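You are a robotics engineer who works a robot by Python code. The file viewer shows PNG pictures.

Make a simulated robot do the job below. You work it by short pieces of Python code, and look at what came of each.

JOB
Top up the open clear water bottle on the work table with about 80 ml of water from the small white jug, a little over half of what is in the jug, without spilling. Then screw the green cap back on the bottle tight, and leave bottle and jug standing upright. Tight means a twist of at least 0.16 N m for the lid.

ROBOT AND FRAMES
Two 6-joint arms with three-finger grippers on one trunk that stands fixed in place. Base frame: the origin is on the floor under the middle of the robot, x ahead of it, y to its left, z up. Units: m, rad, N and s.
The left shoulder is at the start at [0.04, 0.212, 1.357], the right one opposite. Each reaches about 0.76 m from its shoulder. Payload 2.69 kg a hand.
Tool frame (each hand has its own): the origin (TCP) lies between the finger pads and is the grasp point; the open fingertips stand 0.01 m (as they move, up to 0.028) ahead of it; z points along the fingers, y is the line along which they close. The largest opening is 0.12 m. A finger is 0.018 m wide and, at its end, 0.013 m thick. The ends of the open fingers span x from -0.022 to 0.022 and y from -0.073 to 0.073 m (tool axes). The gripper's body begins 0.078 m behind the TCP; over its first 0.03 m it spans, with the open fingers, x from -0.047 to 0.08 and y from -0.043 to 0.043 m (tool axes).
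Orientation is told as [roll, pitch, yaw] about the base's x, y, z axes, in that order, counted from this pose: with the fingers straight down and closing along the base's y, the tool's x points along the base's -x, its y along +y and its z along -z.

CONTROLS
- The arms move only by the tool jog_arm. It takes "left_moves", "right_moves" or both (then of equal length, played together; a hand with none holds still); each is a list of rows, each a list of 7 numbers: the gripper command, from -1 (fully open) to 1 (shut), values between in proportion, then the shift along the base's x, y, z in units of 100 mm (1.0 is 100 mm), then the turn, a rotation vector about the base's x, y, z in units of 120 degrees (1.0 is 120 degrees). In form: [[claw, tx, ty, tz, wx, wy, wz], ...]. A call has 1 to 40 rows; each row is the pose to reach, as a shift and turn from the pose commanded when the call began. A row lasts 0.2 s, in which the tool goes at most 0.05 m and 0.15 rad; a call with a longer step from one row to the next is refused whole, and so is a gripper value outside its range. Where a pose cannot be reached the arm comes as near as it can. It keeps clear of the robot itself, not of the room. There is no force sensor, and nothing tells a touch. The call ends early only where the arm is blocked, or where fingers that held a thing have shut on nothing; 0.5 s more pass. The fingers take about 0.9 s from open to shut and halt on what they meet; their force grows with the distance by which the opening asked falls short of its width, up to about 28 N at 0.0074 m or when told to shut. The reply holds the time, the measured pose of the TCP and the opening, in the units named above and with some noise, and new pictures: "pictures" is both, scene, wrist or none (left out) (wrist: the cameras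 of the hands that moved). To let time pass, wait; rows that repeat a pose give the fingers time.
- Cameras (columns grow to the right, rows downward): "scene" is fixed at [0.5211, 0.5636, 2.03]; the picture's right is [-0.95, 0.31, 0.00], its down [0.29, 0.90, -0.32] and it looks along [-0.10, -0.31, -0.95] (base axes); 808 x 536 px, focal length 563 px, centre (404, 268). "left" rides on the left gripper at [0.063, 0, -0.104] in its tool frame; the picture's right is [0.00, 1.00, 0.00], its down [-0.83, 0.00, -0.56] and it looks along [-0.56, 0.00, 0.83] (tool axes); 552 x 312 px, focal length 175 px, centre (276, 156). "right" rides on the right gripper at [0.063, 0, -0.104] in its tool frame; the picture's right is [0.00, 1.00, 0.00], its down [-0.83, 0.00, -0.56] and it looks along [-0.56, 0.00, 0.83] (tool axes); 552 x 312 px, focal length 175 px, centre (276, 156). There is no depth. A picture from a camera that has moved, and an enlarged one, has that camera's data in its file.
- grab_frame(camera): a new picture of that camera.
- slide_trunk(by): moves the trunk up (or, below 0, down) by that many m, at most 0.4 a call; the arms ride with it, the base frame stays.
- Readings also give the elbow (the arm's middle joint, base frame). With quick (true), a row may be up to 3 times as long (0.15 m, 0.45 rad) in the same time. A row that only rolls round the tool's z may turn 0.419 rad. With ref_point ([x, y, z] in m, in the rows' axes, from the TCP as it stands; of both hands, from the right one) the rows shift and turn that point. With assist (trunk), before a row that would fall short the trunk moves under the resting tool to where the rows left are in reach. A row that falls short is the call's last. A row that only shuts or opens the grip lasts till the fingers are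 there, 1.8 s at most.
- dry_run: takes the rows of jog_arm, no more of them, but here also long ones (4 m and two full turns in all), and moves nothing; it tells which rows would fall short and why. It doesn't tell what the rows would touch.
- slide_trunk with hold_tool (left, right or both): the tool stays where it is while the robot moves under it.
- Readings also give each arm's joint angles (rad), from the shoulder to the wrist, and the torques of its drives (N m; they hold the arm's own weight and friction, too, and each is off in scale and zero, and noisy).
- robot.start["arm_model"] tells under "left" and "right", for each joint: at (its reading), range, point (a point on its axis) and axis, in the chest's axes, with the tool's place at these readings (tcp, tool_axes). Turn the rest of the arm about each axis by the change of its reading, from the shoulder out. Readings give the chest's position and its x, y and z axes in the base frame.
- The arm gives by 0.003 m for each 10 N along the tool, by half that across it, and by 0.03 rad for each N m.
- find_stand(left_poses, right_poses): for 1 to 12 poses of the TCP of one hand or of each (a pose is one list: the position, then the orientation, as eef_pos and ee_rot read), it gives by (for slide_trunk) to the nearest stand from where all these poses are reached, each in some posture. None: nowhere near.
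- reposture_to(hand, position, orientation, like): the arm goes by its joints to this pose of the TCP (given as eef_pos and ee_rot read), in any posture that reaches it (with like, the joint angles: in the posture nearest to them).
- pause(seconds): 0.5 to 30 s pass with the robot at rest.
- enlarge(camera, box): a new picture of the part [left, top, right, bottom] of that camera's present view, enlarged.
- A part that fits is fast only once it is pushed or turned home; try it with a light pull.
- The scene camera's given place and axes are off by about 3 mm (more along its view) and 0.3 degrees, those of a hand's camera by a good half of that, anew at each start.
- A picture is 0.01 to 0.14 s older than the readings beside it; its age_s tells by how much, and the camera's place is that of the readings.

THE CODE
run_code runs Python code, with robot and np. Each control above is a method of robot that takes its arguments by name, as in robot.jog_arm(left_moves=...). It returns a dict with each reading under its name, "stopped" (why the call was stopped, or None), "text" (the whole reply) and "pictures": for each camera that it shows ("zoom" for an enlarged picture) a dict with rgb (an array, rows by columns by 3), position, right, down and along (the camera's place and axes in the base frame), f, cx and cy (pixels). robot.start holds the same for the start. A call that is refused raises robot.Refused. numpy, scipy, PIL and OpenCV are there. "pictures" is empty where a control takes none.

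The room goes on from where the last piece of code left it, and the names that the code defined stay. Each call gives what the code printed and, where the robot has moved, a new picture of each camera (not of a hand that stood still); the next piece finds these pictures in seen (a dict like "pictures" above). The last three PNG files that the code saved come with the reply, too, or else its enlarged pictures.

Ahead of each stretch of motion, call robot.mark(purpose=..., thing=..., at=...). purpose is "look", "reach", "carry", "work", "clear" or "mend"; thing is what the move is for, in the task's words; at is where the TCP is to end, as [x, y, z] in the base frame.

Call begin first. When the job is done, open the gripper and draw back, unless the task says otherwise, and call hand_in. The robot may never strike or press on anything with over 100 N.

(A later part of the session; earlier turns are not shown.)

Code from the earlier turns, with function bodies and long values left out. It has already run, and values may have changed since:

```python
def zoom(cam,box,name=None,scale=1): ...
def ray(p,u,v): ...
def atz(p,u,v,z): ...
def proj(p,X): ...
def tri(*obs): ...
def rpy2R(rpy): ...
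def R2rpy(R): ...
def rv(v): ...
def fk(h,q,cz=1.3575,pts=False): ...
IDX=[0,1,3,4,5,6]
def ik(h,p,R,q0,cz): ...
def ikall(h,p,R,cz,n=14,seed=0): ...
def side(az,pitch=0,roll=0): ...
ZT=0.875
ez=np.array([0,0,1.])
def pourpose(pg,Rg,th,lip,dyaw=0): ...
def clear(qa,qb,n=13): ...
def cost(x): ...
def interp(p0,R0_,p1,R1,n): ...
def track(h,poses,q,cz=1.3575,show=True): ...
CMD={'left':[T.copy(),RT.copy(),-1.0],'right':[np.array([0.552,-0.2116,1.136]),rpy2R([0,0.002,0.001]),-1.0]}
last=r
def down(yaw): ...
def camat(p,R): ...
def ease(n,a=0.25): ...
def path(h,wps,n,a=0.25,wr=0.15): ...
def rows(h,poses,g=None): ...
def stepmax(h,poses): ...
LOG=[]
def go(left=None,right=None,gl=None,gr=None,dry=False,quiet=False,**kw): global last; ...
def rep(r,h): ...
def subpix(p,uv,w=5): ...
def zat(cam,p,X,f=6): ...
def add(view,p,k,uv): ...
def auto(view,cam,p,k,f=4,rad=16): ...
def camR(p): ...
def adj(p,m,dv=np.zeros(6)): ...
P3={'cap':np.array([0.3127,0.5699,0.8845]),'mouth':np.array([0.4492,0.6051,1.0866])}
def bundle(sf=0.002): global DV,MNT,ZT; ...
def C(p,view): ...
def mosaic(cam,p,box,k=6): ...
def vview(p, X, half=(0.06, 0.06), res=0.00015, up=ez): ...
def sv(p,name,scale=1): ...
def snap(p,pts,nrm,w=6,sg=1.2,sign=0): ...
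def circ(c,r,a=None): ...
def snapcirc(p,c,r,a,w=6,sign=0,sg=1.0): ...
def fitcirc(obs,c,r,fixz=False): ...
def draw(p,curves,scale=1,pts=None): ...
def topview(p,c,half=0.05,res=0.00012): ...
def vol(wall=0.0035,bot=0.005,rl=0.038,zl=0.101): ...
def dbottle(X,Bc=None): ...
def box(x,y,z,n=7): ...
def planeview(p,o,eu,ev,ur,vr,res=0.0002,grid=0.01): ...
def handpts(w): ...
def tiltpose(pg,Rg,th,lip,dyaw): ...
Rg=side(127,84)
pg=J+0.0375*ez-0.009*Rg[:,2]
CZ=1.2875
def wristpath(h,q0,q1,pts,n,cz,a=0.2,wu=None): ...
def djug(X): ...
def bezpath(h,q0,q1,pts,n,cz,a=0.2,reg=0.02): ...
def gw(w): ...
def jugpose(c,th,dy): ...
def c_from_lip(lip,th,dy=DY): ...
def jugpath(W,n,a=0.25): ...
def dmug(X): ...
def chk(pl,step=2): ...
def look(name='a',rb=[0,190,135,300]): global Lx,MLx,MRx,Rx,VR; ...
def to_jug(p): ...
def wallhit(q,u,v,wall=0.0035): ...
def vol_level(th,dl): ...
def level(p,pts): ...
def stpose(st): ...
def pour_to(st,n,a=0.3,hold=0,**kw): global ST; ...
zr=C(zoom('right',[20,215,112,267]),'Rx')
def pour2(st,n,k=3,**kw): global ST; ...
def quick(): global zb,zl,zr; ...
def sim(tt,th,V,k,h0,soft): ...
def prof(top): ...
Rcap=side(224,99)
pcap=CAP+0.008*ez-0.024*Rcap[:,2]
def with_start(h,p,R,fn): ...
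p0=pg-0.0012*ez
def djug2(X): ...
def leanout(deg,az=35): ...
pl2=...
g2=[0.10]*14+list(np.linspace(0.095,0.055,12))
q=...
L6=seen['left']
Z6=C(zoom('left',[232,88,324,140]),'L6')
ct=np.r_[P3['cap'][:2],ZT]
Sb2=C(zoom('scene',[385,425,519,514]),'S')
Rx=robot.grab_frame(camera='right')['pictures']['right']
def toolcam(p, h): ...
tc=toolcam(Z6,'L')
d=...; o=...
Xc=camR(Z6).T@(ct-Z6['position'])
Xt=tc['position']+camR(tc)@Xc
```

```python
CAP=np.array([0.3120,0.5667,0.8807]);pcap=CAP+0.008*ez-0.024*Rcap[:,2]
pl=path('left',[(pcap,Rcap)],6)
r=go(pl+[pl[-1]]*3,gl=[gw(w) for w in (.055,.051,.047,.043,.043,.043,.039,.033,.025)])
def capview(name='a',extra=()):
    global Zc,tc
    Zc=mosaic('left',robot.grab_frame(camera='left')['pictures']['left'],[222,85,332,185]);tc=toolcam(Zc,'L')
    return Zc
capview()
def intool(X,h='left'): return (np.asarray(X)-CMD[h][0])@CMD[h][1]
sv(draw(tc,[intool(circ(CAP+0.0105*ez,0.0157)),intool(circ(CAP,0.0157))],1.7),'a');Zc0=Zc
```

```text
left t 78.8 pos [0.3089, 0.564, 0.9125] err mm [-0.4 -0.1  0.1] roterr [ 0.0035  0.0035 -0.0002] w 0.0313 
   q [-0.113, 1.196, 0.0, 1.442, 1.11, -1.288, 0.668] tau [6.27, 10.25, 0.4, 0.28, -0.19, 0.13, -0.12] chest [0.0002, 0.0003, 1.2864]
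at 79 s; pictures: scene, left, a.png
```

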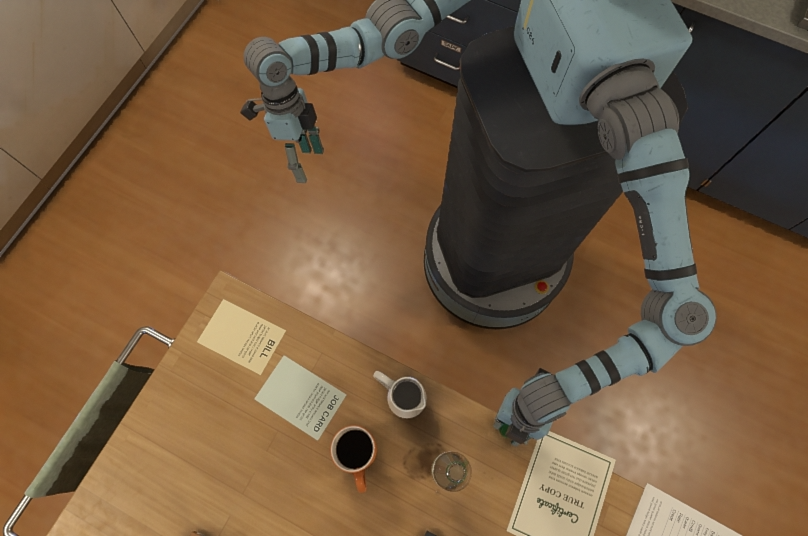

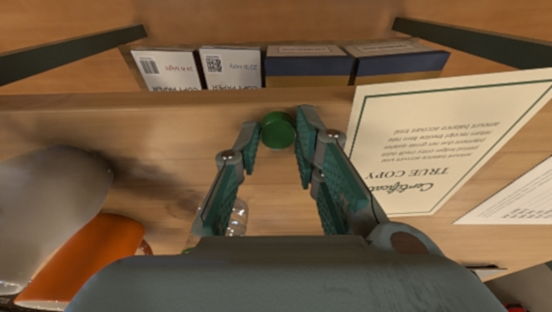

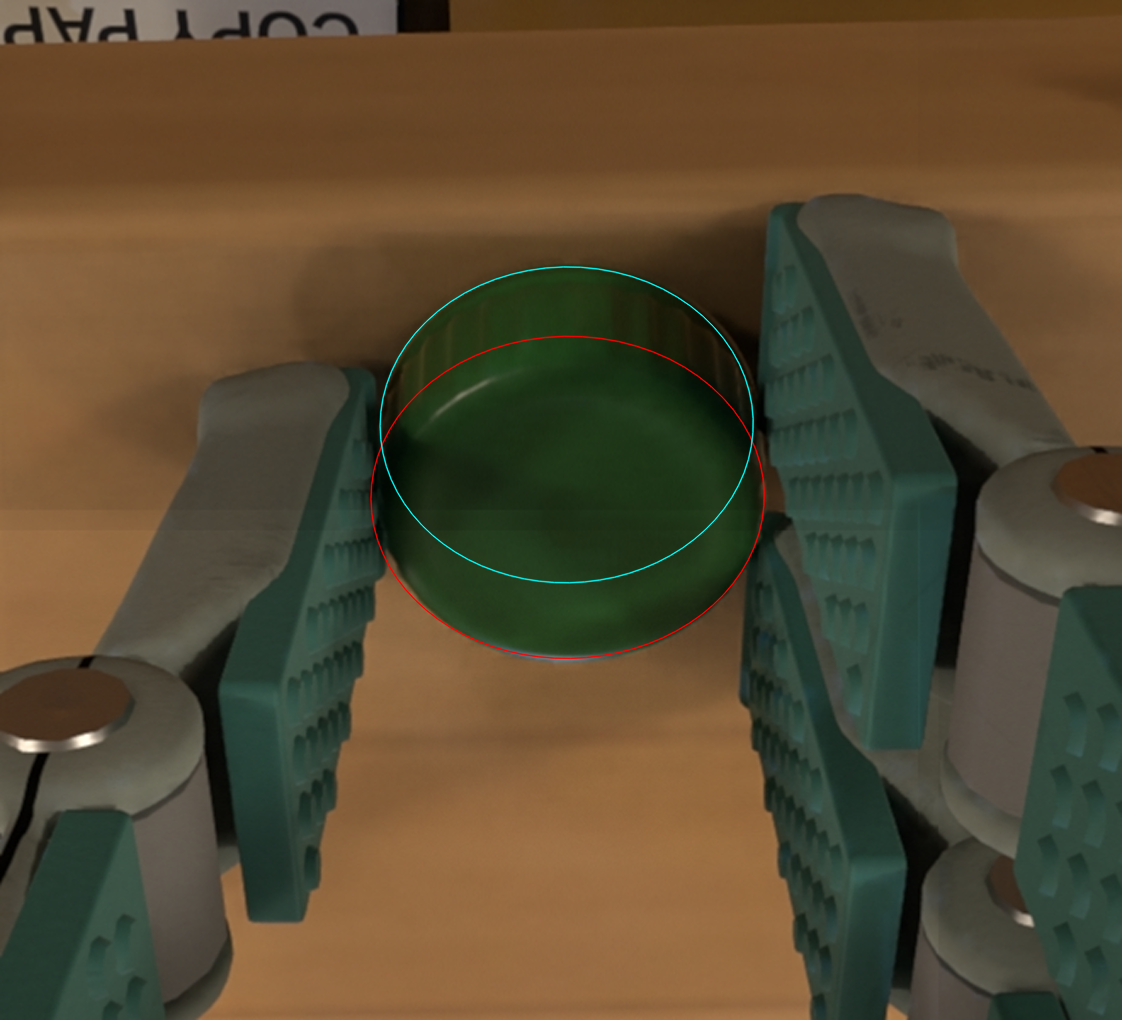

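```python
capT=intool(CAP);capA=ez@Rcap
mc=np.array([0.4474,0.6024,1.0915]);B=np.array([0.4474,0.6024,0.880])
def cappose(base,R=Rcap): return (np.asarray(base)-R@capT,R)
pl=path('left',[(pcap+[0.006,-0.002,0.03],Rcap),([0.375,0.56,1.07],leanout(5)@Rcap),([0.415,0.58,1.14],leanout(2)@Rcap),cappose(mc+0.007*ez)],18)
q=np.array(last['left_joint angles']);hc=np.r_[handpts(0.031),intool(circ(CAP,0.0157))]
for p,R in pl:
    q,e=ik('left',p,R,q,CZ);print(p.round(3),q[IDX].round(2),round(e,4),round(1000*dbottle(p+hc@R.T)))
d=go(pl,dry=True)
```

```text
[0.31  0.564 0.915] [-0.12  1.21  1.44  1.13 -1.28  0.67] 0.0 70
[0.311 0.563 0.922] [-0.13  1.23  1.46  1.15 -1.29  0.68] 0.0 69
[0.313 0.562 0.934] [-0.13  1.26  1.48  1.17 -1.3   0.7 ] 0.0 68
[0.317 0.562 0.95 ] [-0.12  1.3   1.5   1.21 -1.31  0.72] 0.0 69
[0.324 0.561 0.97 ] [-0.1   1.34  1.52  1.23 -1.34  0.74] 0.0 71
[0.333 0.561 0.989] [-0.05  1.36  1.54  1.24 -1.38  0.75] 0.0 67
[0.342 0.561 1.009] [ 0.04  1.35  1.55  1.21 -1.45  0.75] 0.0 59
[0.353 0.56  1.028] [ 0.15  1.31  1.54  1.16 -1.54  0.73] 0.0 50
[0.363 0.56  1.048] [ 0.28  1.26  1.53  1.1  -1.65  0.7 ] 0.0 40
[0.373 0.56  1.067] [ 0.42  1.19  1.5   1.02 -1.76  0.66] 0.0 37
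[0.383 0.561 1.088] [ 0.57  1.12  1.45  0.91 -1.88  0.58] 0.0 36
[0.392 0.566 1.112] [ 0.75  1.04  1.36  0.78 -2.    0.48] 0.0 28
[0.403 0.572 1.131] [ 0.86  1.01  1.27  0.7  -2.01  0.4 ] 0.0093 21
[0.414 0.58  1.14 ] [ 1.07  0.91  1.04  0.47 -2.01  0.22] 0.0114 18
[0.426 0.587 1.139] [ 1.18  0.85  0.9   0.33 -2.    0.15] 0.0 16
[0.436 0.594 1.135] [ 1.29  0.82  0.72  0.22 -1.92  0.09] 0.0 12
[0.443 0.598 1.132] [ 1.37  0.79  0.58  0.15 -1.84  0.05] 0.0 8
[0.445 0.6   1.13 ] [ 1.41  0.78  0.51  0.12 -1.81  0.04] 0.0 7
[(np.float64(0.0261), np.float64(0.0194))]
left hand would fall short: row 13, 14, 15, 16 (row 13: joint 5 at its end (1 is at the shoulder); short by 0.018 m and 0.017 rad; another posture of the arm reaches the last pose; with assist the robot looks for a place from which the rows are in reach)
at 79 s; pictures: scene
```

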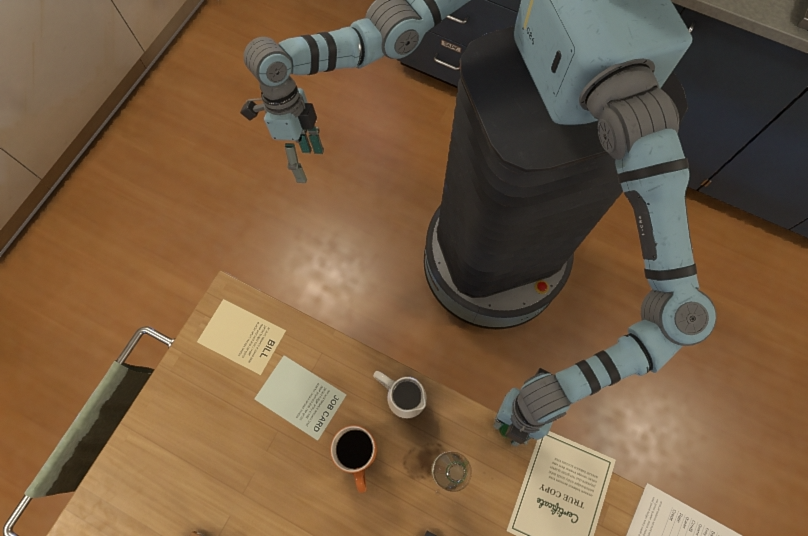

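```python
pl=path('left',[(pcap+[0.006,0.002,0.03],Rcap),([0.368,0.587,1.07],leanout(2)@Rcap),([0.41,0.598,1.14],leanout(2)@Rcap),cappose(mc+0.009*ez)],18)
q=np.array(last['left_joint angles']);o=[]
for p,R in pl:
    q,e=ik('left',p,R,q,CZ);o.append([-q[1],q[5],-e,dbottle(p+hc@R.T)])
print(np.array(o).round(3).T)
d=go(pl,dry=True)
def capcheck():
    global Zc,tc,zr
    Zc=mosaic('left',robot.grab_frame(camera='left')['pictures']['left'],[232,62,324,162]);tc=toolcam(Zc,'L')
    zr=C(zoom('right',[20,215,112,267]),'Rx');v1=vview(zr,mc,(0.04,0.04),0.08/900)
    a=draw(tc,[capT+(circ(0.0105*ez,0.0157))@Rcap,capT+circ(0*ez,0.0157)@Rcap,intool(circ(mc,0.0125)),intool(circ(mc-0.016*ez,0.0161))],1.5)
    sv(np.hstack([a,v1['rgb']]),'a')
if 'short' not in d['text'] and np.min(o,0)[0]>-1.53:
    robot.mark(purpose='carry',thing='green cap',at=cappose(mc-0.007*ez)[0].tolist())
    r=go(pl);capcheck()
```

```text
[[-1.208 -1.229 -1.26  -1.295 -1.32  -1.32  -1.296 -1.257 -1.209 -1.159
  -1.108 -1.051 -0.996 -0.922 -0.866 -0.82  -0.793 -0.784]
 [-1.28  -1.285 -1.295 -1.317 -1.362 -1.432 -1.523 -1.624 -1.723 -1.812
  -1.896 -1.975 -2.007 -2.007 -1.971 -1.902 -1.836 -1.807]
 [-0.    -0.    -0.    -0.    -0.    -0.    -0.    -0.    -0.    -0.
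  -0.    -0.    -0.003 -0.002 -0.    -0.    -0.    -0.   ]
 [ 0.07   0.068  0.067  0.067  0.068  0.064  0.055  0.046  0.037  0.034
   0.032  0.023  0.02   0.018  0.016  0.013  0.01   0.009]]
[(np.float64(0.026), np.float64(0.0144))]
left hand would fall short: row 13, 14 (row 13: joint 5 at its end (1 is at the shoulder); short by 0.006 m and 0.0 rad; another posture of the arm reaches the last pose; with assist the robot looks for a place from which the rows are in reach)
at 79 s; pictures: scene
```

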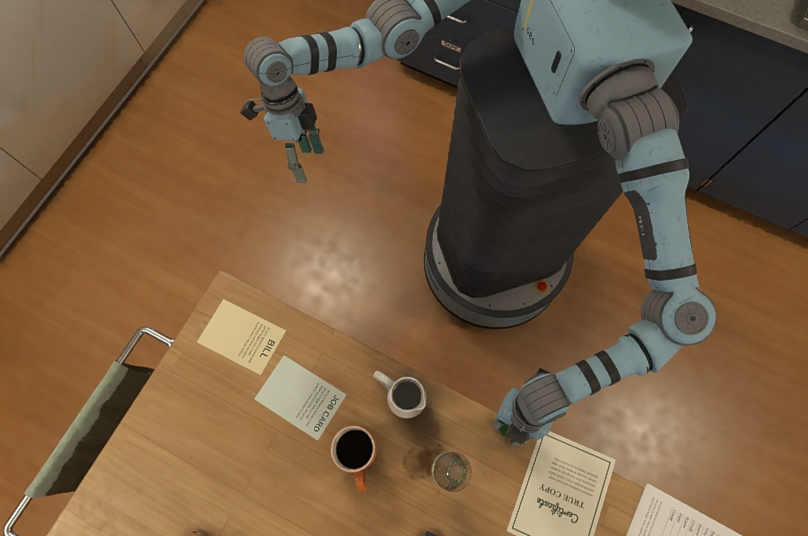

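```python
pl=path('left',[(pcap+[0.005,0.003,0.03],Rcap),([0.36,0.598,1.07],leanout(2,0)@Rcap),([0.406,0.608,1.137],leanout(3,0)@Rcap),cappose(mc+0.009*ez)],18)
q=np.array(last['left_joint angles']);o=[]
for p,R in pl:
    q,e=ik('left',p,R,q,CZ);o.append([-q[1],q[5],-e,dbottle(p+hc@R.T)])
print(np.min(o,0))
d=go(pl,dry=True)
if 'short' not in d['text'] and np.min(o,0)[0]>-1.53:
    robot.mark(purpose='carry',thing='green cap',at=cappose(mc-0.007*ez)[0].tolist())
    r=go(pl);capcheck()
```

```text
[-1.3453 -1.983  -0.      0.0092]
[(np.float64(0.026), np.float64(0.0202))]
every row is in reach
left t 82.8 pos [0.4442, 0.6007, 1.1327] err mm [-0.5  0.9  0.5] roterr [-0.0015  0.0001 -0.0051] w 0.0313 
   q [1.428, 0.782, 0.0, 0.49, 0.105, -1.801, 0.026] tau [14.47, 1.47, 0.35, 2.93, 0.03, 0.23, -0.01] chest [0.0004, 0.0004, 1.2864]
at 83 s; pictures: scene, left, a.png
```

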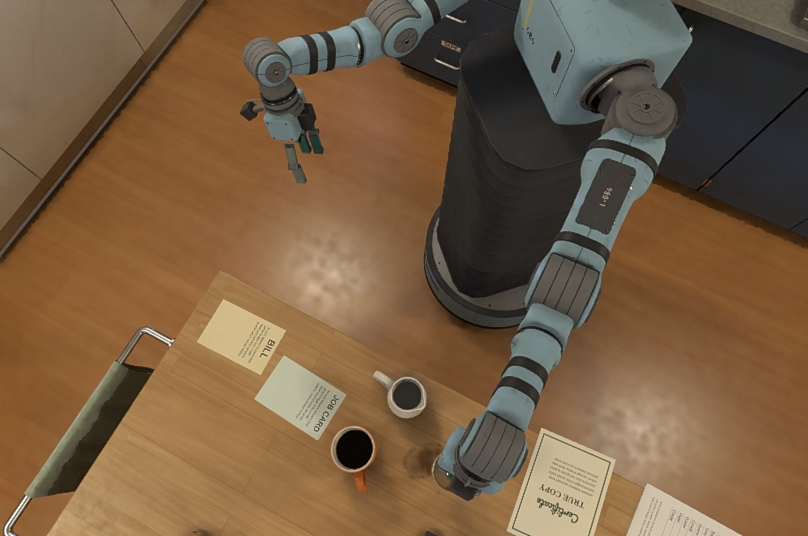

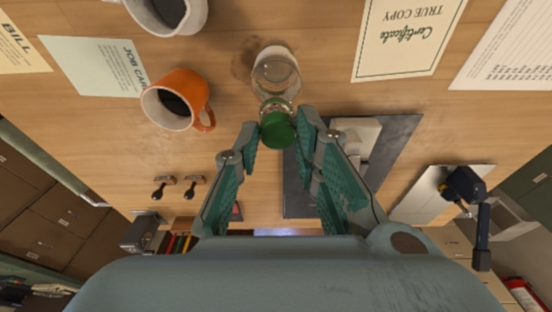

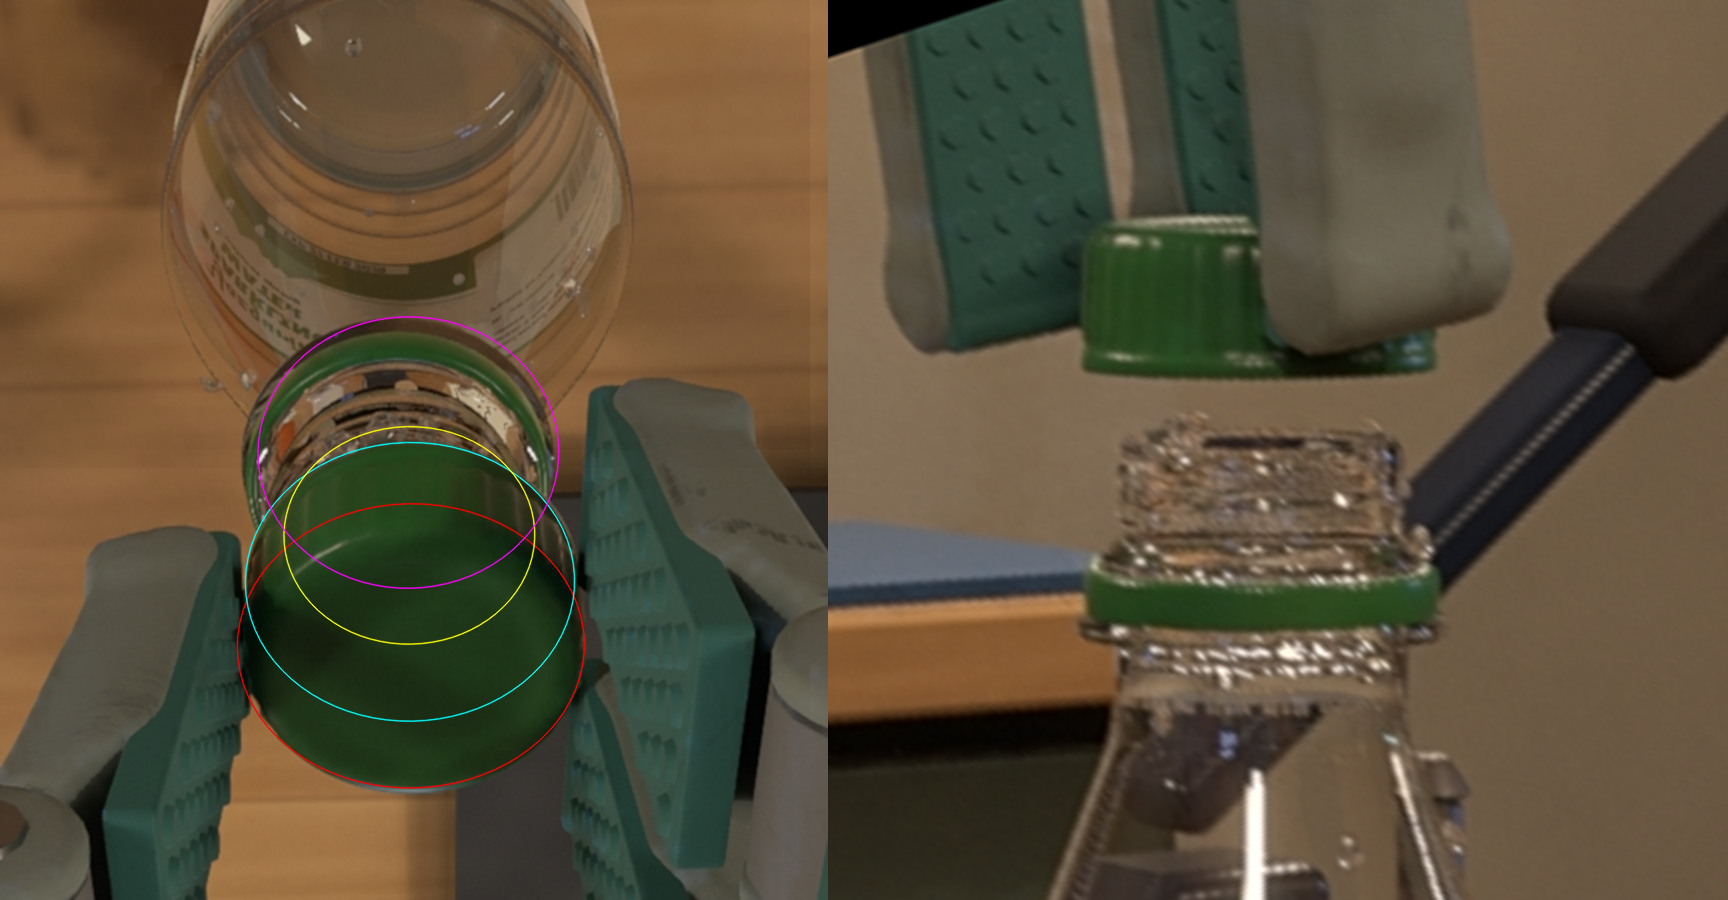

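```python
mcc=mc+[0.00035,-0.0007,0.0023]
pl=path('left',[cappose(mcc+0.003*ez),cappose(mcc-0.0055*ez)],6)
r=go(pl);capcheck()
```

```text
left t 85.1 pos [0.4455, 0.5989, 1.1217] err mm [ 0.5 -0.2  1.7] roterr [-0.0022  0.0008 -0.0051] w 0.0313 
   q [1.372, 0.787, 0.0, 0.532, 0.147, -1.803, 0.042] tau [15.85, 1.79, 0.35, 2.84, -0.16, 0.37, -0.08] chest [0.0006, 0.0008, 1.2864]
at 85 s; pictures: scene, left, a.png
```

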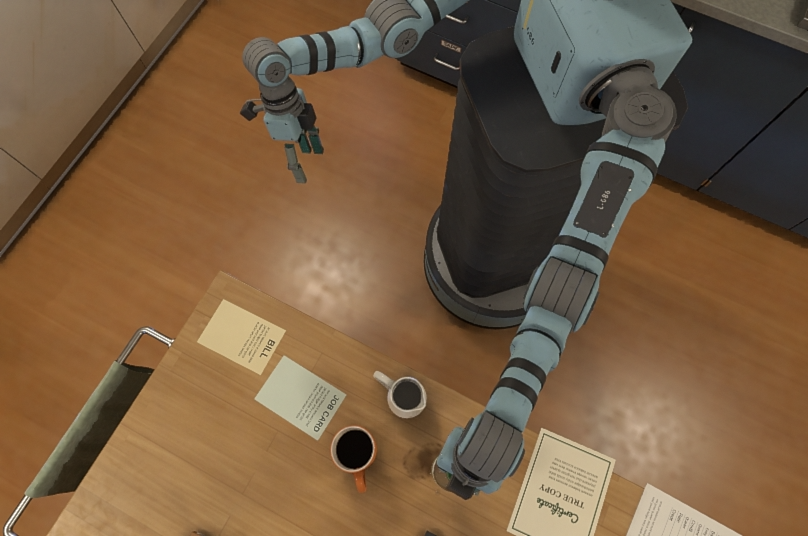

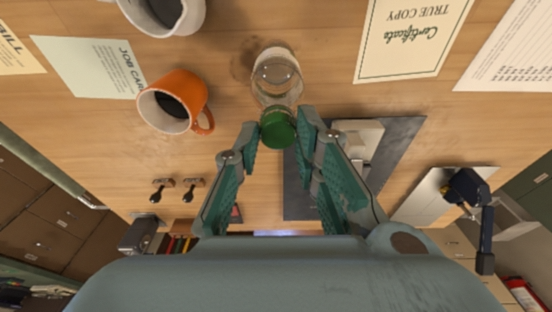

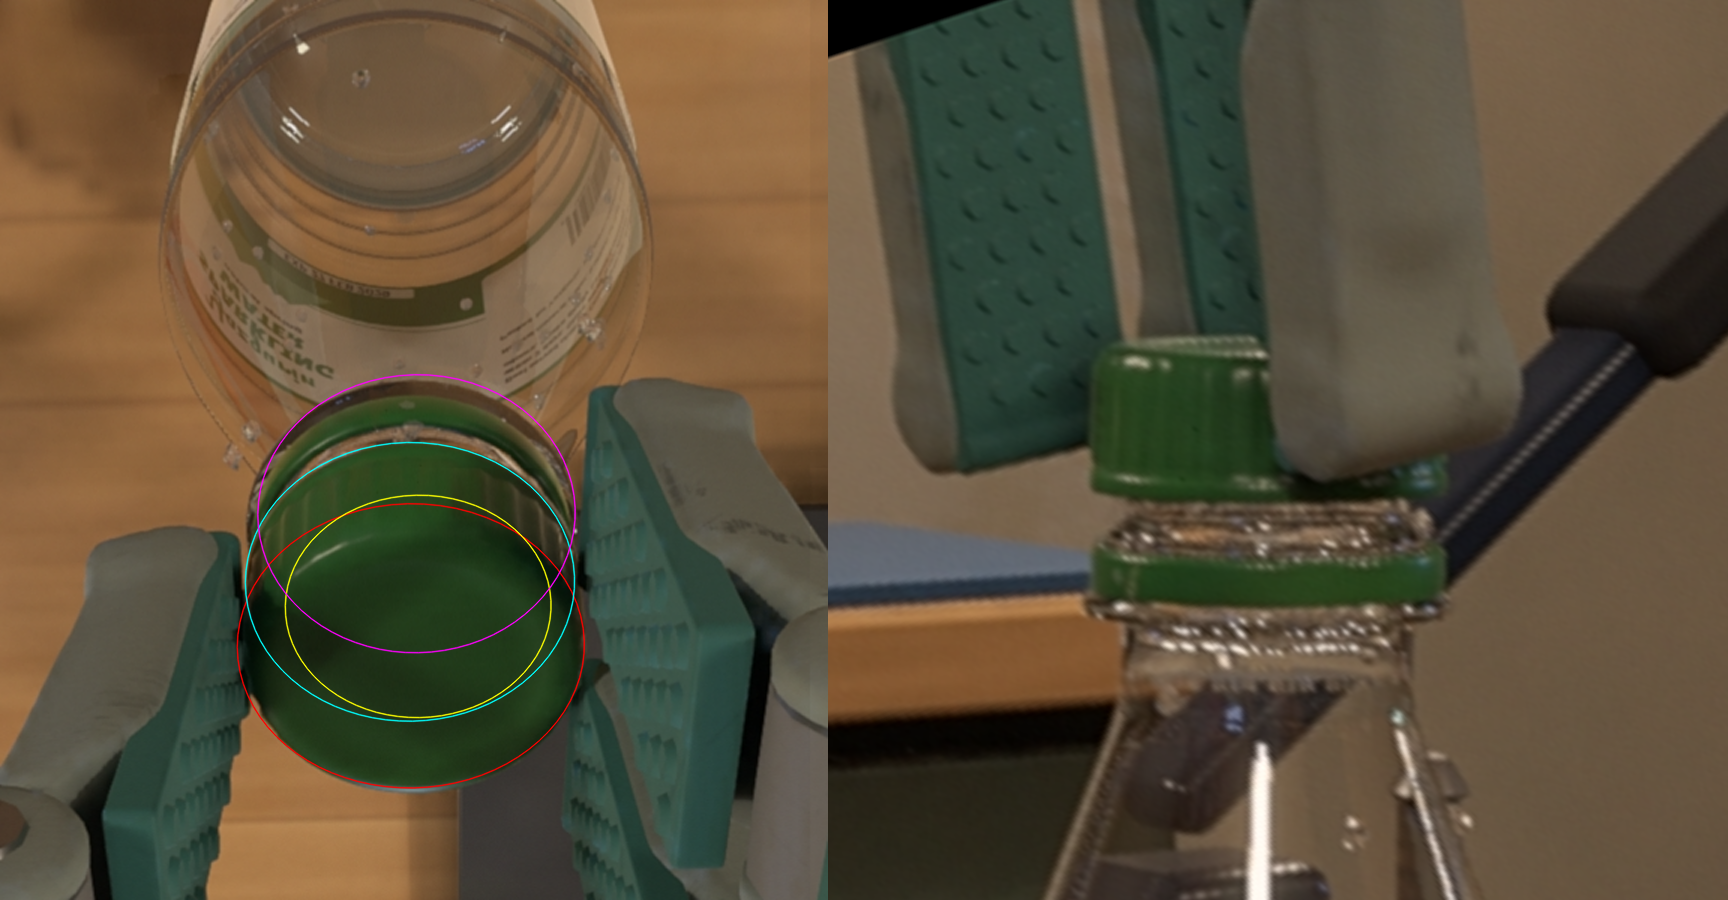

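```python
pl=[cappose(mcc-(0.0055+0.0028*min(1,2*t))*ez,rv(-ez*np.radians(22)*t)@Rcap) for t in ease(6,0.3)]
Q=track('left',pl,np.array(last['left_joint angles']),CZ)
Bc=np.r_[mcc[:2],0.8805]
def under(az,pitch): return side(az,pitch,180)
Rb=under(22,30);pb=Bc+0.088*ez-0.004*Rb[:,2]
pe,Re=pl[-1];u22=np.array([np.cos(np.radians(22)),np.sin(np.radians(22)),0])
pl2=with_start('left',pe,Re,lambda:path('left',[(Bc+0.175*ez-0.016*u22,under(22,52)),(pb,Rb)],14))
q=Q[-1];g2=list(np.linspace(0.06,0.095,5))+[0.095]*7+[0.09,0.085]
def dbc(X,Bc): return min(dbottle(X,Bc),np.hypot(np.maximum(np.linalg.norm(X[:,:2]-Bc[:2],axis=1)-0.016,0),np.maximum(X[:,2]-Bc[2]-0.219,0)).min())
for (p,R),w in zip(pl2,g2):
    q,e=ik('left',p,R,q,CZ);X=p+handpts(w)@R.T;print(p.round(3),q[IDX].round(2),round(e,4),round(1000*dbc(X,Bc)),round(1000*djug2(X)),round(1000*dmug(X)),X[:,2].min().round(3))
H=np.array([0.525,-0.06,0.775])
def botpose(base,dyaw): Rz=rv(ez*np.radians(dyaw));return (np.asarray(base)+Rz@(pb-Bc),Rz@Rb)
pl3=with_start('left',pb,Rb,lambda:path('left',[botpose(Bc+[-.006,-.006,0.03],-1),botpose([0.385,0.46,0.925],-18),botpose([0.42,0.25,0.89],-38),botpose([0.495,0.03,0.785],-57),botpose(H,-64)],30))
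bp=np.vstack([circ(Bc+z*ez,0.0325) for z in (0,0.04,0.08)])
for p,R in pl3:
    q,e=ik('left',p,R,q,CZ);X=np.r_[p+handpts(0.064)@R.T,p+(bp-pb)@(R@Rb.T).T];ot=X[:,0]+X[:,1]>0.84
    print(p.round(3),q[IDX].round(2),round(e,4),round(1000*djug2(X)),X[ot,2].min().round(3) if ot.any() else None)
```

```text
[0.445 0.599 1.12 ] [ 1.36  0.79  0.54  0.16 -1.8   0.02] 0.0
    [0.445 0.599 1.119] [ 1.36  0.8   0.54  0.17 -1.8  -0.05] 0.0
    [0.445 0.6   1.117] [ 1.36  0.8   0.53  0.19 -1.79 -0.15] 0.0
    [0.444 0.6   1.117] [ 1.37  0.81  0.51  0.19 -1.78 -0.25] 0.0
    [0.444 0.6   1.117] [ 1.39  0.81  0.48  0.2  -1.78 -0.33] 0.0
    [0.444 0.6   1.117] [ 1.39  0.81  0.47  0.19 -1.77 -0.36] 0.0
[0.444 0.6   1.116] [ 1.33  0.82  0.56  0.25 -1.8  -0.33] 0.0 14 131 141 1.086
[0.442 0.599 1.111] [ 1.19  0.86  0.75  0.39 -1.83 -0.27] 0.0 18 126 138 1.082
[0.439 0.598 1.103] [ 1.    0.93  0.96  0.57 -1.81 -0.16] 0.0 22 118 133 1.074
[0.437 0.597 1.092] [ 0.77  1.03  1.16  0.79 -1.69 -0.02] 0.0 26 108 126 1.064
[0.434 0.596 1.08 ] [ 0.52  1.14  1.31  0.96 -1.49  0.12] 0.0 31 97 119 1.052
[0.433 0.596 1.067] [ 0.27  1.26  1.42  1.08 -1.22  0.25] 0.0 27 87 112 1.039
[0.433 0.596 1.054] [ 0.01  1.38  1.5   1.14 -0.93  0.39] 0.0 22 78 105 1.025
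[0.433 0.596 1.04 ] [-0.21  1.47  1.54  1.09 -0.67  0.56] 0.0 17 70 97 1.01
[0.435 0.596 1.025] [-0.29  1.45  1.55  0.94 -0.55  0.7 ] 0.0 15 64 90 0.995
[0.437 0.597 1.009] [-0.27  1.34  1.53  0.77 -0.5   0.74] 0.0 15 59 84 0.979
[0.44  0.598 0.993] [-0.23  1.24  1.5   0.64 -0.46  0.75] 0.0 15 55 79 0.964
[0.442 0.599 0.981] [-0.2   1.16  1.46  0.55 -0.41  0.74] 0.0 15 52 77 0.951
[0.444 0.6   0.973] [-0.18  1.11  1.43  0.5  -0.37  0.73] 0.0 13 53 76 0.943
[0.445 0.6   0.97 ] [-0.18  1.09  1.42  0.48 -0.36  0.73] 0.0 10 55 76 0.94
[0.444 0.6   0.973] [-0.19  1.11  1.43  0.48 -0.36  0.75] 0.0 66 0.883
[0.443 0.599 0.981] [-0.22  1.15  1.46  0.45 -0.36  0.82] 0.0 66 0.891
[0.441 0.597 0.994] [-0.28  1.22  1.51  0.39 -0.36  0.97] 0.0 67 0.904
[0.437 0.593 1.001] [-0.36  1.3   1.55  0.28 -0.35  1.17] 0.0 67 0.911
[0.43  0.583 1.005] [-0.52  1.43  1.61 -0.05 -0.33  1.64] 0.0 62 0.915
[0.419 0.565 1.009] [-0.72  1.57  1.68 -0.44 -0.42  2.18] 0.0092 49 0.919
[0.404 0.537 1.012] [-0.77  1.57  1.78 -0.53 -0.53  2.22] 0.0228 36 0.922
[0.39  0.501 1.014] [-0.84  1.57  1.92 -0.6  -0.65  2.22] 0.0321 32 0.924
[0.382 0.466 1.015] [-0.87  1.57  2.02 -0.64 -0.72  2.18] 0.0338 28 0.925
[0.382 0.435 1.014] [-0.87  1.57  2.09 -0.63 -0.7   2.11] 0.0286 29 0.924
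[0.386 0.403 1.011] [-0.85  1.57  2.15 -0.59 -0.66  2.03] 0.0183 37 0.979
[0.391 0.37  1.006] [-0.82  1.57  2.2  -0.54 -0.61  1.95] 0.0038 47 1.013
[0.397 0.338 1.   ] [-1.1   1.98  2.22 -0.75 -0.92  2.42] 0.0 62 None
[0.404 0.305 0.993] [-1.15  2.17  2.24 -0.73 -1.    2.51] 0.0086 87 None
[0.411 0.274 0.986] [-1.15  2.31  2.26 -0.68 -1.01  2.57] 0.0216 114 None
[0.419 0.243 0.978] [-1.15  2.48  2.26 -0.63 -1.02  2.66] 0.0333 138 None
[0.426 0.214 0.967] [-1.15  2.57  2.23 -0.66 -0.98  2.73] 0.047 160 None
[0.436 0.185 0.952] [-1.15  2.57  2.19 -0.77 -0.91  2.79] 0.0682 180 None
[0.445 0.157 0.935] [-1.15  2.57  2.16 -0.87 -0.86  2.85] 0.0938 202 None
[0.456 0.129 0.918] [-1.15  2.57  2.13 -0.96 -0.82  2.9 ] 0.1219 224 None
[0.467 0.101 0.901] [-1.15  2.57  2.11 -1.04 -0.8   2.94] 0.1509 238 None
[0.477 0.073 0.887] [-1.15  2.57  2.1  -1.11 -0.79  2.97] 0.1798 252 None
[0.488 0.044 0.878] [-1.15  2.57  2.09 -1.17 -0.79  2.98] 0.2071 262 None
[0.497 0.018 0.873] [-1.15  2.57  2.09 -1.21 -0.8   2.99] 0.2301 271 None
[ 0.505 -0.005  0.869] [-1.15  2.57  2.09 -1.25 -0.81  3.  ] 0.2501 280 None
[ 0.511 -0.024  0.867] [-1.15  2.57  2.1  -1.27 -0.82  3.  ] 0.2669 288 None
[ 0.516 -0.038  0.866] [-1.15  2.57  2.1  -1.29 -0.83  3.  ] 0.2799 296 None
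[ 0.52  -0.049  0.865] [-1.15  2.57  2.1  -1.3  -0.84  3.  ] 0.2893 301 None
[ 0.522 -0.056  0.865] [-1.15  2.57  2.1  -1.31 -0.84  3.  ] 0.2949 305 None
[ 0.522 -0.058  0.865] [-1.15  2.57  2.1  -1.31 -0.84  2.99] 0.2967 306 None
at 85 s; pictures: none, as the robot has not moved
```

```python
def trycarry(az,pitch,W,n=30,step=2):
    global Rb,pb
    Rb=under(az,pitch);pb=Bc+0.088*ez-0.004*Rb[:,2]
    q,e=ik('left',pb,Rb,[-0.18,1.09,0,1.42,0.48,-0.36,0.73],CZ);print('--',az,pitch,q[IDX].round(2))
    pl3=with_start('left',pb,Rb,lambda:path('left',[botpose(b,a-az) for b,a in W],n))
    for i,(p,R) in enumerate(pl3):
        q,e=ik('left',p,R,q,CZ);X=np.r_[p+handpts(0.064)@R.T,p+(bp-pb)@(R@Rb.T).T];ot=X[:,0]+X[:,1]>0.84
        if i%step==1: print(p.round(3),q[IDX].round(2),round(e,4),round(1000*djug(X)),round(1000*dmug(X)),X[ot,2].min().round(3) if ot.any() else None)
    return pl3
trycarry(30,30,[(Bc+[-.006,-.006,0.025],30),([0.385,0.46,0.91],22),([0.44,0.27,0.86],-5),([0.50,0.04,0.785],-32),(H,-42)])
trycarry(26,30,[(Bc+[.002,-.01,0.07],26),([0.47,0.49,1.02],16),([0.50,0.29,0.96],-8),([0.52,0.05,0.79],-32),(H,-42)]);
```

```text
-- 30 30 [-0.13  1.03  1.49  0.23 -0.55  0.97]
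[0.443 0.599 0.981] [-0.16  1.08  1.53  0.23 -0.57  1.03] 0.0 53 81 0.891
[0.436 0.59  0.996] [-0.25  1.18  1.63  0.19 -0.61  1.19] 0.0 53 84 0.906
[0.416 0.557 0.998] [-0.47  1.32  1.81 -0.01 -0.69  1.57] 0.0 36 96 0.908
[0.387 0.491 1.   ] [-0.8   1.57  2.09 -0.27 -0.92  2.05] 0.0006 17 134 0.91
[0.384 0.428 0.998] [-0.57  1.18  2.23 -0.15 -0.91  1.46] 0.0 24 153 0.908
[0.401 0.369 0.984] [-0.39  0.83  2.23 -0.   -0.87  0.91] 0.0 27 155 0.99
[0.423 0.311 0.963] [-0.27  0.55  2.16  0.16 -0.83  0.43] 0.0 60 171 None
[0.442 0.252 0.944] [-0.18  0.33  2.07  0.3  -0.82  0.04] 0.0 114 210 None
[0.458 0.193 0.923] [-0.11  0.14  1.95  0.4  -0.82 -0.28] 0.0 165 259 None
[0.473 0.134 0.9  ] [-0.04 -0.02  1.8   0.46 -0.8  -0.55] 0.0 216 305 None
[0.489 0.074 0.881] [ 0.04 -0.15  1.61  0.49 -0.78 -0.76] 0.0 249 352 None
[0.503 0.018 0.872] [ 0.14 -0.24  1.42  0.51 -0.75 -0.91] 0.0 268 382 None
[ 0.514 -0.024  0.867] [ 0.22 -0.3   1.26  0.52 -0.71 -1.  ] 0.0 284 393 None
[ 0.52  -0.049  0.865] [ 0.29 -0.33  1.15  0.54 -0.68 -1.05] 0.0 296 400 None
[ 0.522 -0.058  0.865] [ 0.31 -0.34  1.1   0.55 -0.67 -1.07] 0.0 300 403 None
-- 26 30 [-0.16  1.07  1.46  0.33 -0.45  0.88]
[0.445 0.6   0.982] [-0.18  1.11  1.49  0.33 -0.47  0.93] 0.0 55 80 0.892
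[0.445 0.597 1.013] [-0.25  1.25  1.59  0.32 -0.52  1.11] 0.0 64 82 0.923
[0.448 0.584 1.054] [-0.48  1.57  1.7   0.16 -0.53  1.63] 0.0025 63 88 0.964
[0.459 0.528 1.1  ] [-0.31  1.57  1.9   0.38 -0.7   1.37] 0.0103 30 66 1.01
[0.472 0.46  1.108] [-0.19  1.46  2.04  0.47 -0.76  1.15] 0.0 38 68 1.018
[0.483 0.392 1.091] [ 0.05  1.04  2.11  0.55 -0.98  0.64] 0.0 21 93 1.001
[0.493 0.324 1.064] [ 0.12  0.72  2.12  0.52 -1.09  0.33] 0.0 58 139 0.974
[0.5   0.261 1.034] [ 0.14  0.45  2.09  0.48 -1.12  0.06] 0.0 105 185 None
[0.505 0.203 0.988] [ 0.12  0.22  1.97  0.45 -1.04 -0.21] 0.0 149 231 None
[0.51  0.147 0.936] [ 0.1   0.04  1.78  0.47 -0.92 -0.48] 0.0 188 279 None
[0.515 0.089 0.894] [ 0.13 -0.1   1.56  0.51 -0.8  -0.72] 0.0 224 329 None
[0.518 0.029 0.875] [ 0.19 -0.21  1.38  0.53 -0.75 -0.89] 0.0 252 365 None
[ 0.521 -0.018  0.868] [ 0.25 -0.28  1.24  0.54 -0.71 -1.  ] 0.0 277 385 None
[ 0.522 -0.048  0.865] [ 0.29 -0.33  1.14  0.54 -0.68 -1.05] 0.0 294 398 None
[ 0.522 -0.058  0.865] [ 0.31 -0.34  1.1   0.55 -0.67 -1.07] 0.0 300 403 None
at 85 s; pictures: none, as the robot has not moved
```

```python
WC=[(Bc+[-.006,-.006,0.022],40),([0.378,0.455,0.905],33),([0.435,0.27,0.86],2),([0.50,0.04,0.785],-30),(H,-42)]
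trycarry(40,28,WC)
u4=np.array([np.cos(np.radians(33)),np.sin(np.radians(33)),0])
pl2=with_start('left',pe,Re,lambda:path('left',[(Bc+0.175*ez-0.018*u4,under(33,51)),(pb,Rb)],14))
q=Q[-1];g2=list(np.linspace(0.07,0.10,4))+[0.10]*8+[0.092,0.085]
for (p,R),w in zip(pl2,g2):
    q,e=ik('left',p,R,q,CZ);X=p+handpts(w)@R.T;print(p.round(3),q[IDX].round(2),round(e,4),round(1000*dbc(X,Bc)),round(1000*djug2(X)))
d=go(pl+pl2,dry=True)
```

```text
-- 40 28 [-0.05  0.92  1.53  0.   -0.76  1.11]
[0.443 0.598 0.981] [-0.07  0.95  1.58  0.02 -0.79  1.14] 0.0 50 81 0.891
[0.435 0.588 0.993] [-0.13  1.01  1.67  0.02 -0.85  1.22] 0.0 47 84 0.903
[0.412 0.554 0.994] [-0.28  1.06  1.86 -0.05 -0.95  1.37] 0.0 33 96 0.904
[0.381 0.488 0.995] [-0.42  1.02  2.13 -0.17 -1.12  1.43] 0.0 16 133 0.905
[0.378 0.424 0.993] [-0.4   0.81  2.27 -0.22 -1.13  1.18] 0.0 32 161 0.903
[0.394 0.366 0.98 ] [-0.34  0.58  2.27 -0.19 -1.01  0.85] 0.0 39 169 None
[0.418 0.308 0.962] [-0.27  0.38  2.19 -0.06 -0.88  0.49] 0.0 62 178 None
[0.437 0.25  0.944] [-0.21  0.22  2.1   0.11 -0.8   0.12] 0.0 118 212 None
[0.455 0.192 0.922] [-0.15  0.07  1.97  0.27 -0.75 -0.22] 0.0 169 261 None
[0.472 0.133 0.9  ] [-0.07 -0.06  1.8   0.39 -0.72 -0.52] 0.0 220 307 None
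[0.488 0.074 0.881] [ 0.02 -0.17  1.61  0.49 -0.7  -0.76] 0.0 257 354 None
[0.503 0.018 0.872] [ 0.12 -0.25  1.42  0.54 -0.69 -0.93] 0.0 274 387 None
[ 0.514 -0.024  0.867] [ 0.21 -0.3   1.25  0.58 -0.67 -1.05] 0.0 286 395 None
[ 0.52  -0.049  0.865] [ 0.28 -0.32  1.13  0.61 -0.65 -1.11] 0.0 295 401 None
[ 0.522 -0.058  0.865] [ 0.3  -0.33  1.09  0.63 -0.64 -1.14] 0.0 299 403 None
[0.444 0.6   1.116] [ 1.33  0.82  0.57  0.25 -1.8  -0.33] 0.0 19 130
[0.442 0.599 1.111] [ 1.18  0.86  0.77  0.39 -1.84 -0.24] 0.0 24 124
[0.439 0.597 1.104] [ 0.98  0.92  0.99  0.56 -1.82 -0.09] 0.0 28 116
[0.436 0.595 1.093] [ 0.75  1.02  1.21  0.75 -1.71  0.1 ] 0.0 32 106
[0.434 0.593 1.081] [ 0.52  1.11  1.38  0.87 -1.53  0.29] 0.0 32 96
[0.433 0.592 1.068] [ 0.3   1.21  1.5   0.92 -1.31  0.47] 0.0 30 87
[0.433 0.592 1.055] [ 0.1   1.28  1.59  0.88 -1.12  0.66] 0.0 26 78
[0.433 0.592 1.041] [-0.02  1.29  1.64  0.75 -0.99  0.83] 0.0 20 71
[0.435 0.593 1.025] [-0.07  1.24  1.66  0.59 -0.93  0.95] 0.0 17 64
[0.437 0.594 1.009] [-0.09  1.15  1.65  0.41 -0.89  1.01] 0.0 17 56
[0.44  0.596 0.993] [-0.08  1.06  1.62  0.24 -0.85  1.05] 0.0 17 45
[0.443 0.598 0.981] [-0.06  0.98  1.57  0.11 -0.8   1.08] 0.0 17 41
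[0.444 0.599 0.973] [-0.05  0.93  1.54  0.03 -0.77  1.1 ] 0.0 13 45
[0.445 0.599 0.97 ] [-0.05  0.92  1.53  0.   -0.76  1.11] 0.0 10 49
[(np.float64(0.0166), np.float64(0.1101))]
every row is in reach
at 85 s; pictures: scene
```

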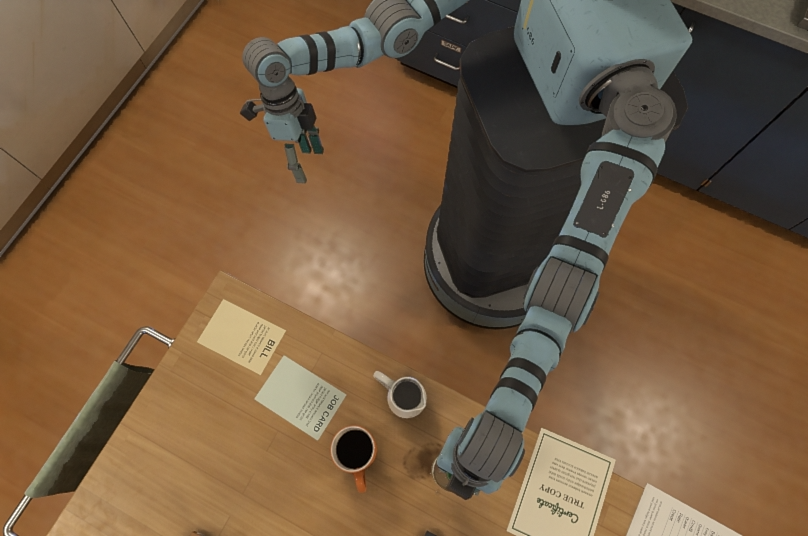

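```python
robot.mark(purpose='work',thing='start the green cap on the thread',at=pl[-1][0].tolist())
r=go(pl);capcheck()
```

```text
left t 87.5 pos [0.4445, 0.5995, 1.1183] err mm [ 0.2 -0.8  1.1] roterr [ 0.0001  0.0023 -0.0008] w 0.0313 
   q [1.415, 0.806, 0.0, 0.445, 0.176, -1.761, -0.361] tau [13.44, 2.22, 0.45, 2.16, -0.06, 0.26, -0.01] chest [0.0002, -0.0013, 1.2877]
at 87 s; pictures: scene, left, a.png
```

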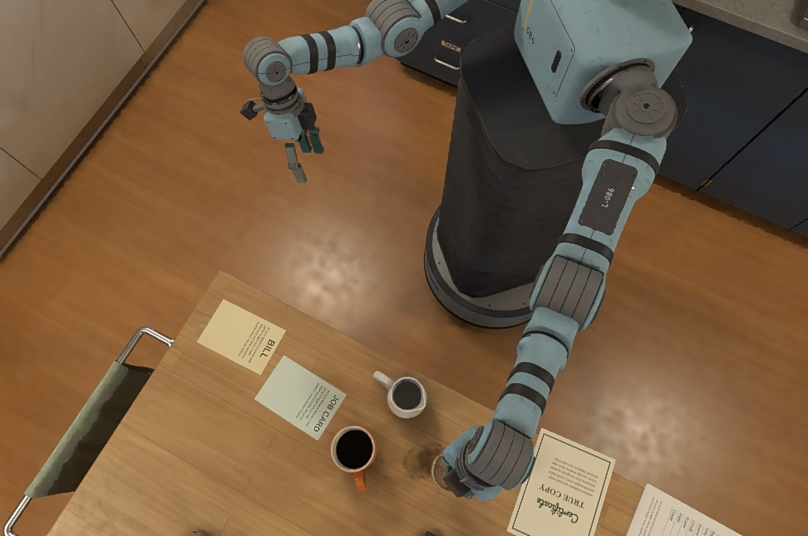

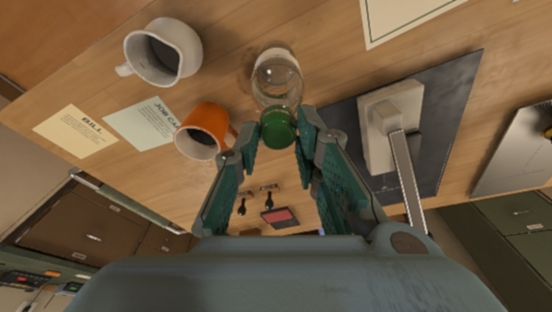

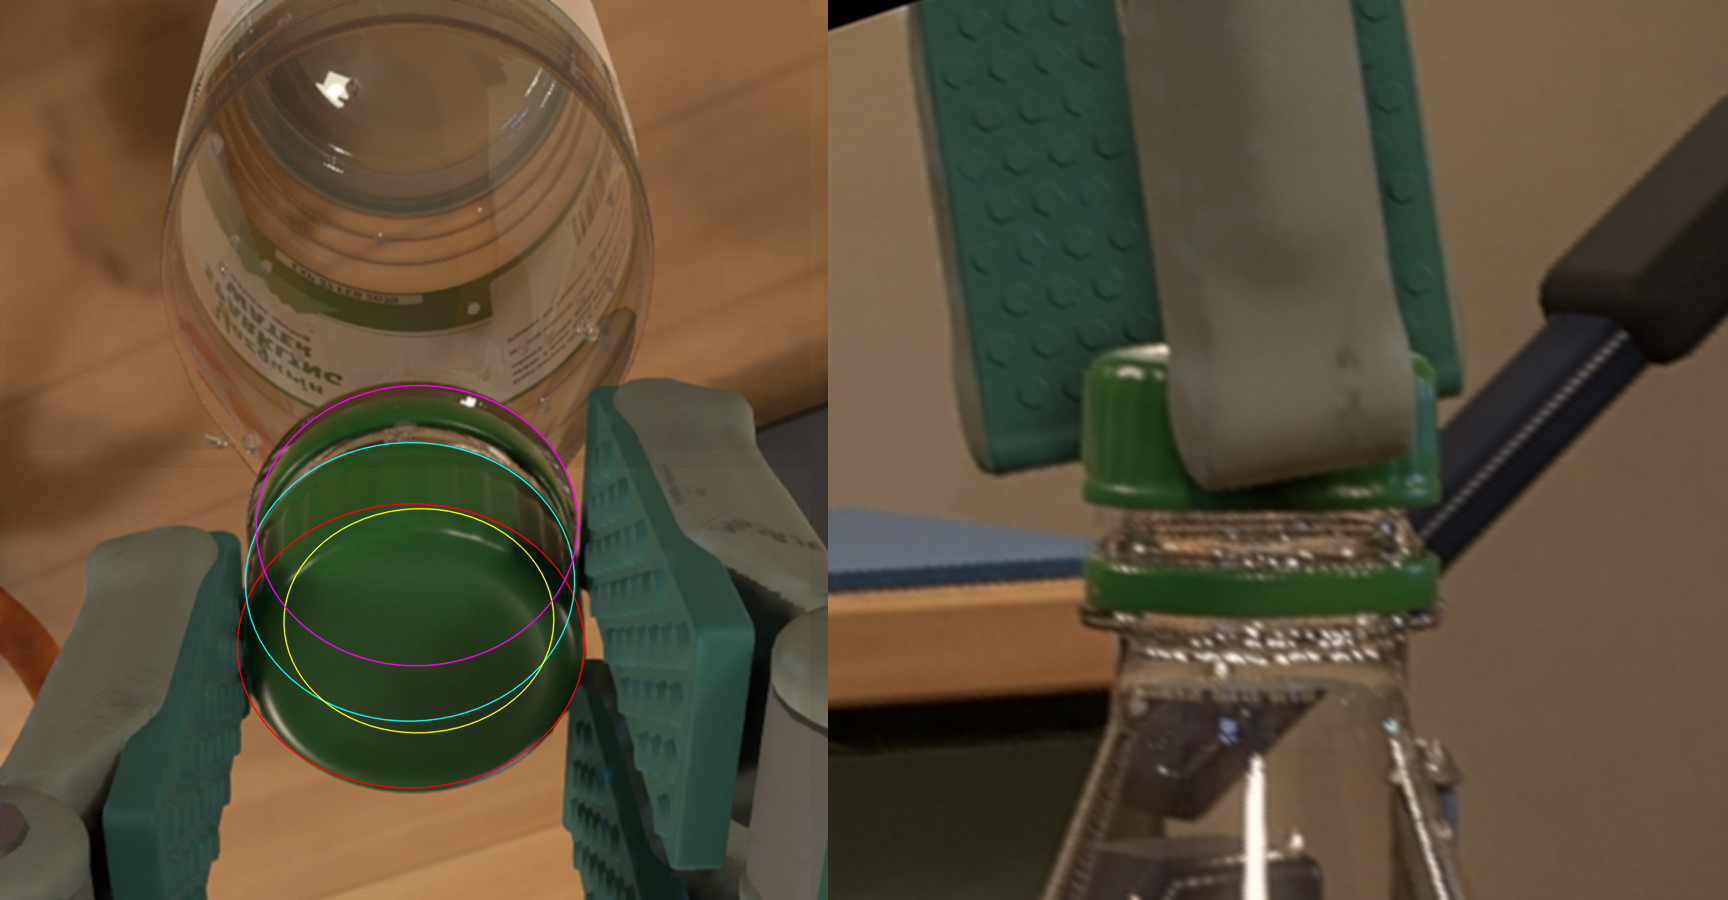

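```python
robot.mark(purpose='reach',thing='clear water bottle',at=pb.tolist())
r=go([(pe,Re)]*2+pl2,gl=[gw(w) for w in [0.038,0.06]+g2])
Sb3=C(zoom('scene',[385,425,519,514]),'S');sv(draw(Sb3,[circ(Bc+0.217*ez,0.0157),circ(Bc+0.13*ez,0.032)]+[CMD['left'][0]+np.array([[x,y,0.022],[x,y,-0.025]])@CMD['left'][1].T for x,y in((-0.009,-0.0425),(-0.022,0.0425))],1.5),'a')
Rx=robot.grab_frame(camera='right')['pictures']['right'];MRx=C(mosaic('right',Rx,[40,150,170,280]),'Rx');sv(vview(MRx,Bc+0.11*ez,(0.1,0.13),0.0003),'b')
```

```text
left t 91.4 pos [0.4456, 0.6002, 0.9702] err mm [ 0.6  0.8 -0.2] roterr [ 0.0015  0.0027 -0.0028] w 0.0843 
   q [-0.047, 0.916, 0.0, 1.531, 0.005, -0.756, 1.105] tau [7.37, 8.76, 0.05, 1.56, -1.36, 0.9, -0.04] chest [-0.0, -0.0012, 1.2877]
at 91 s; pictures: scene, left, a.png, b.png
```

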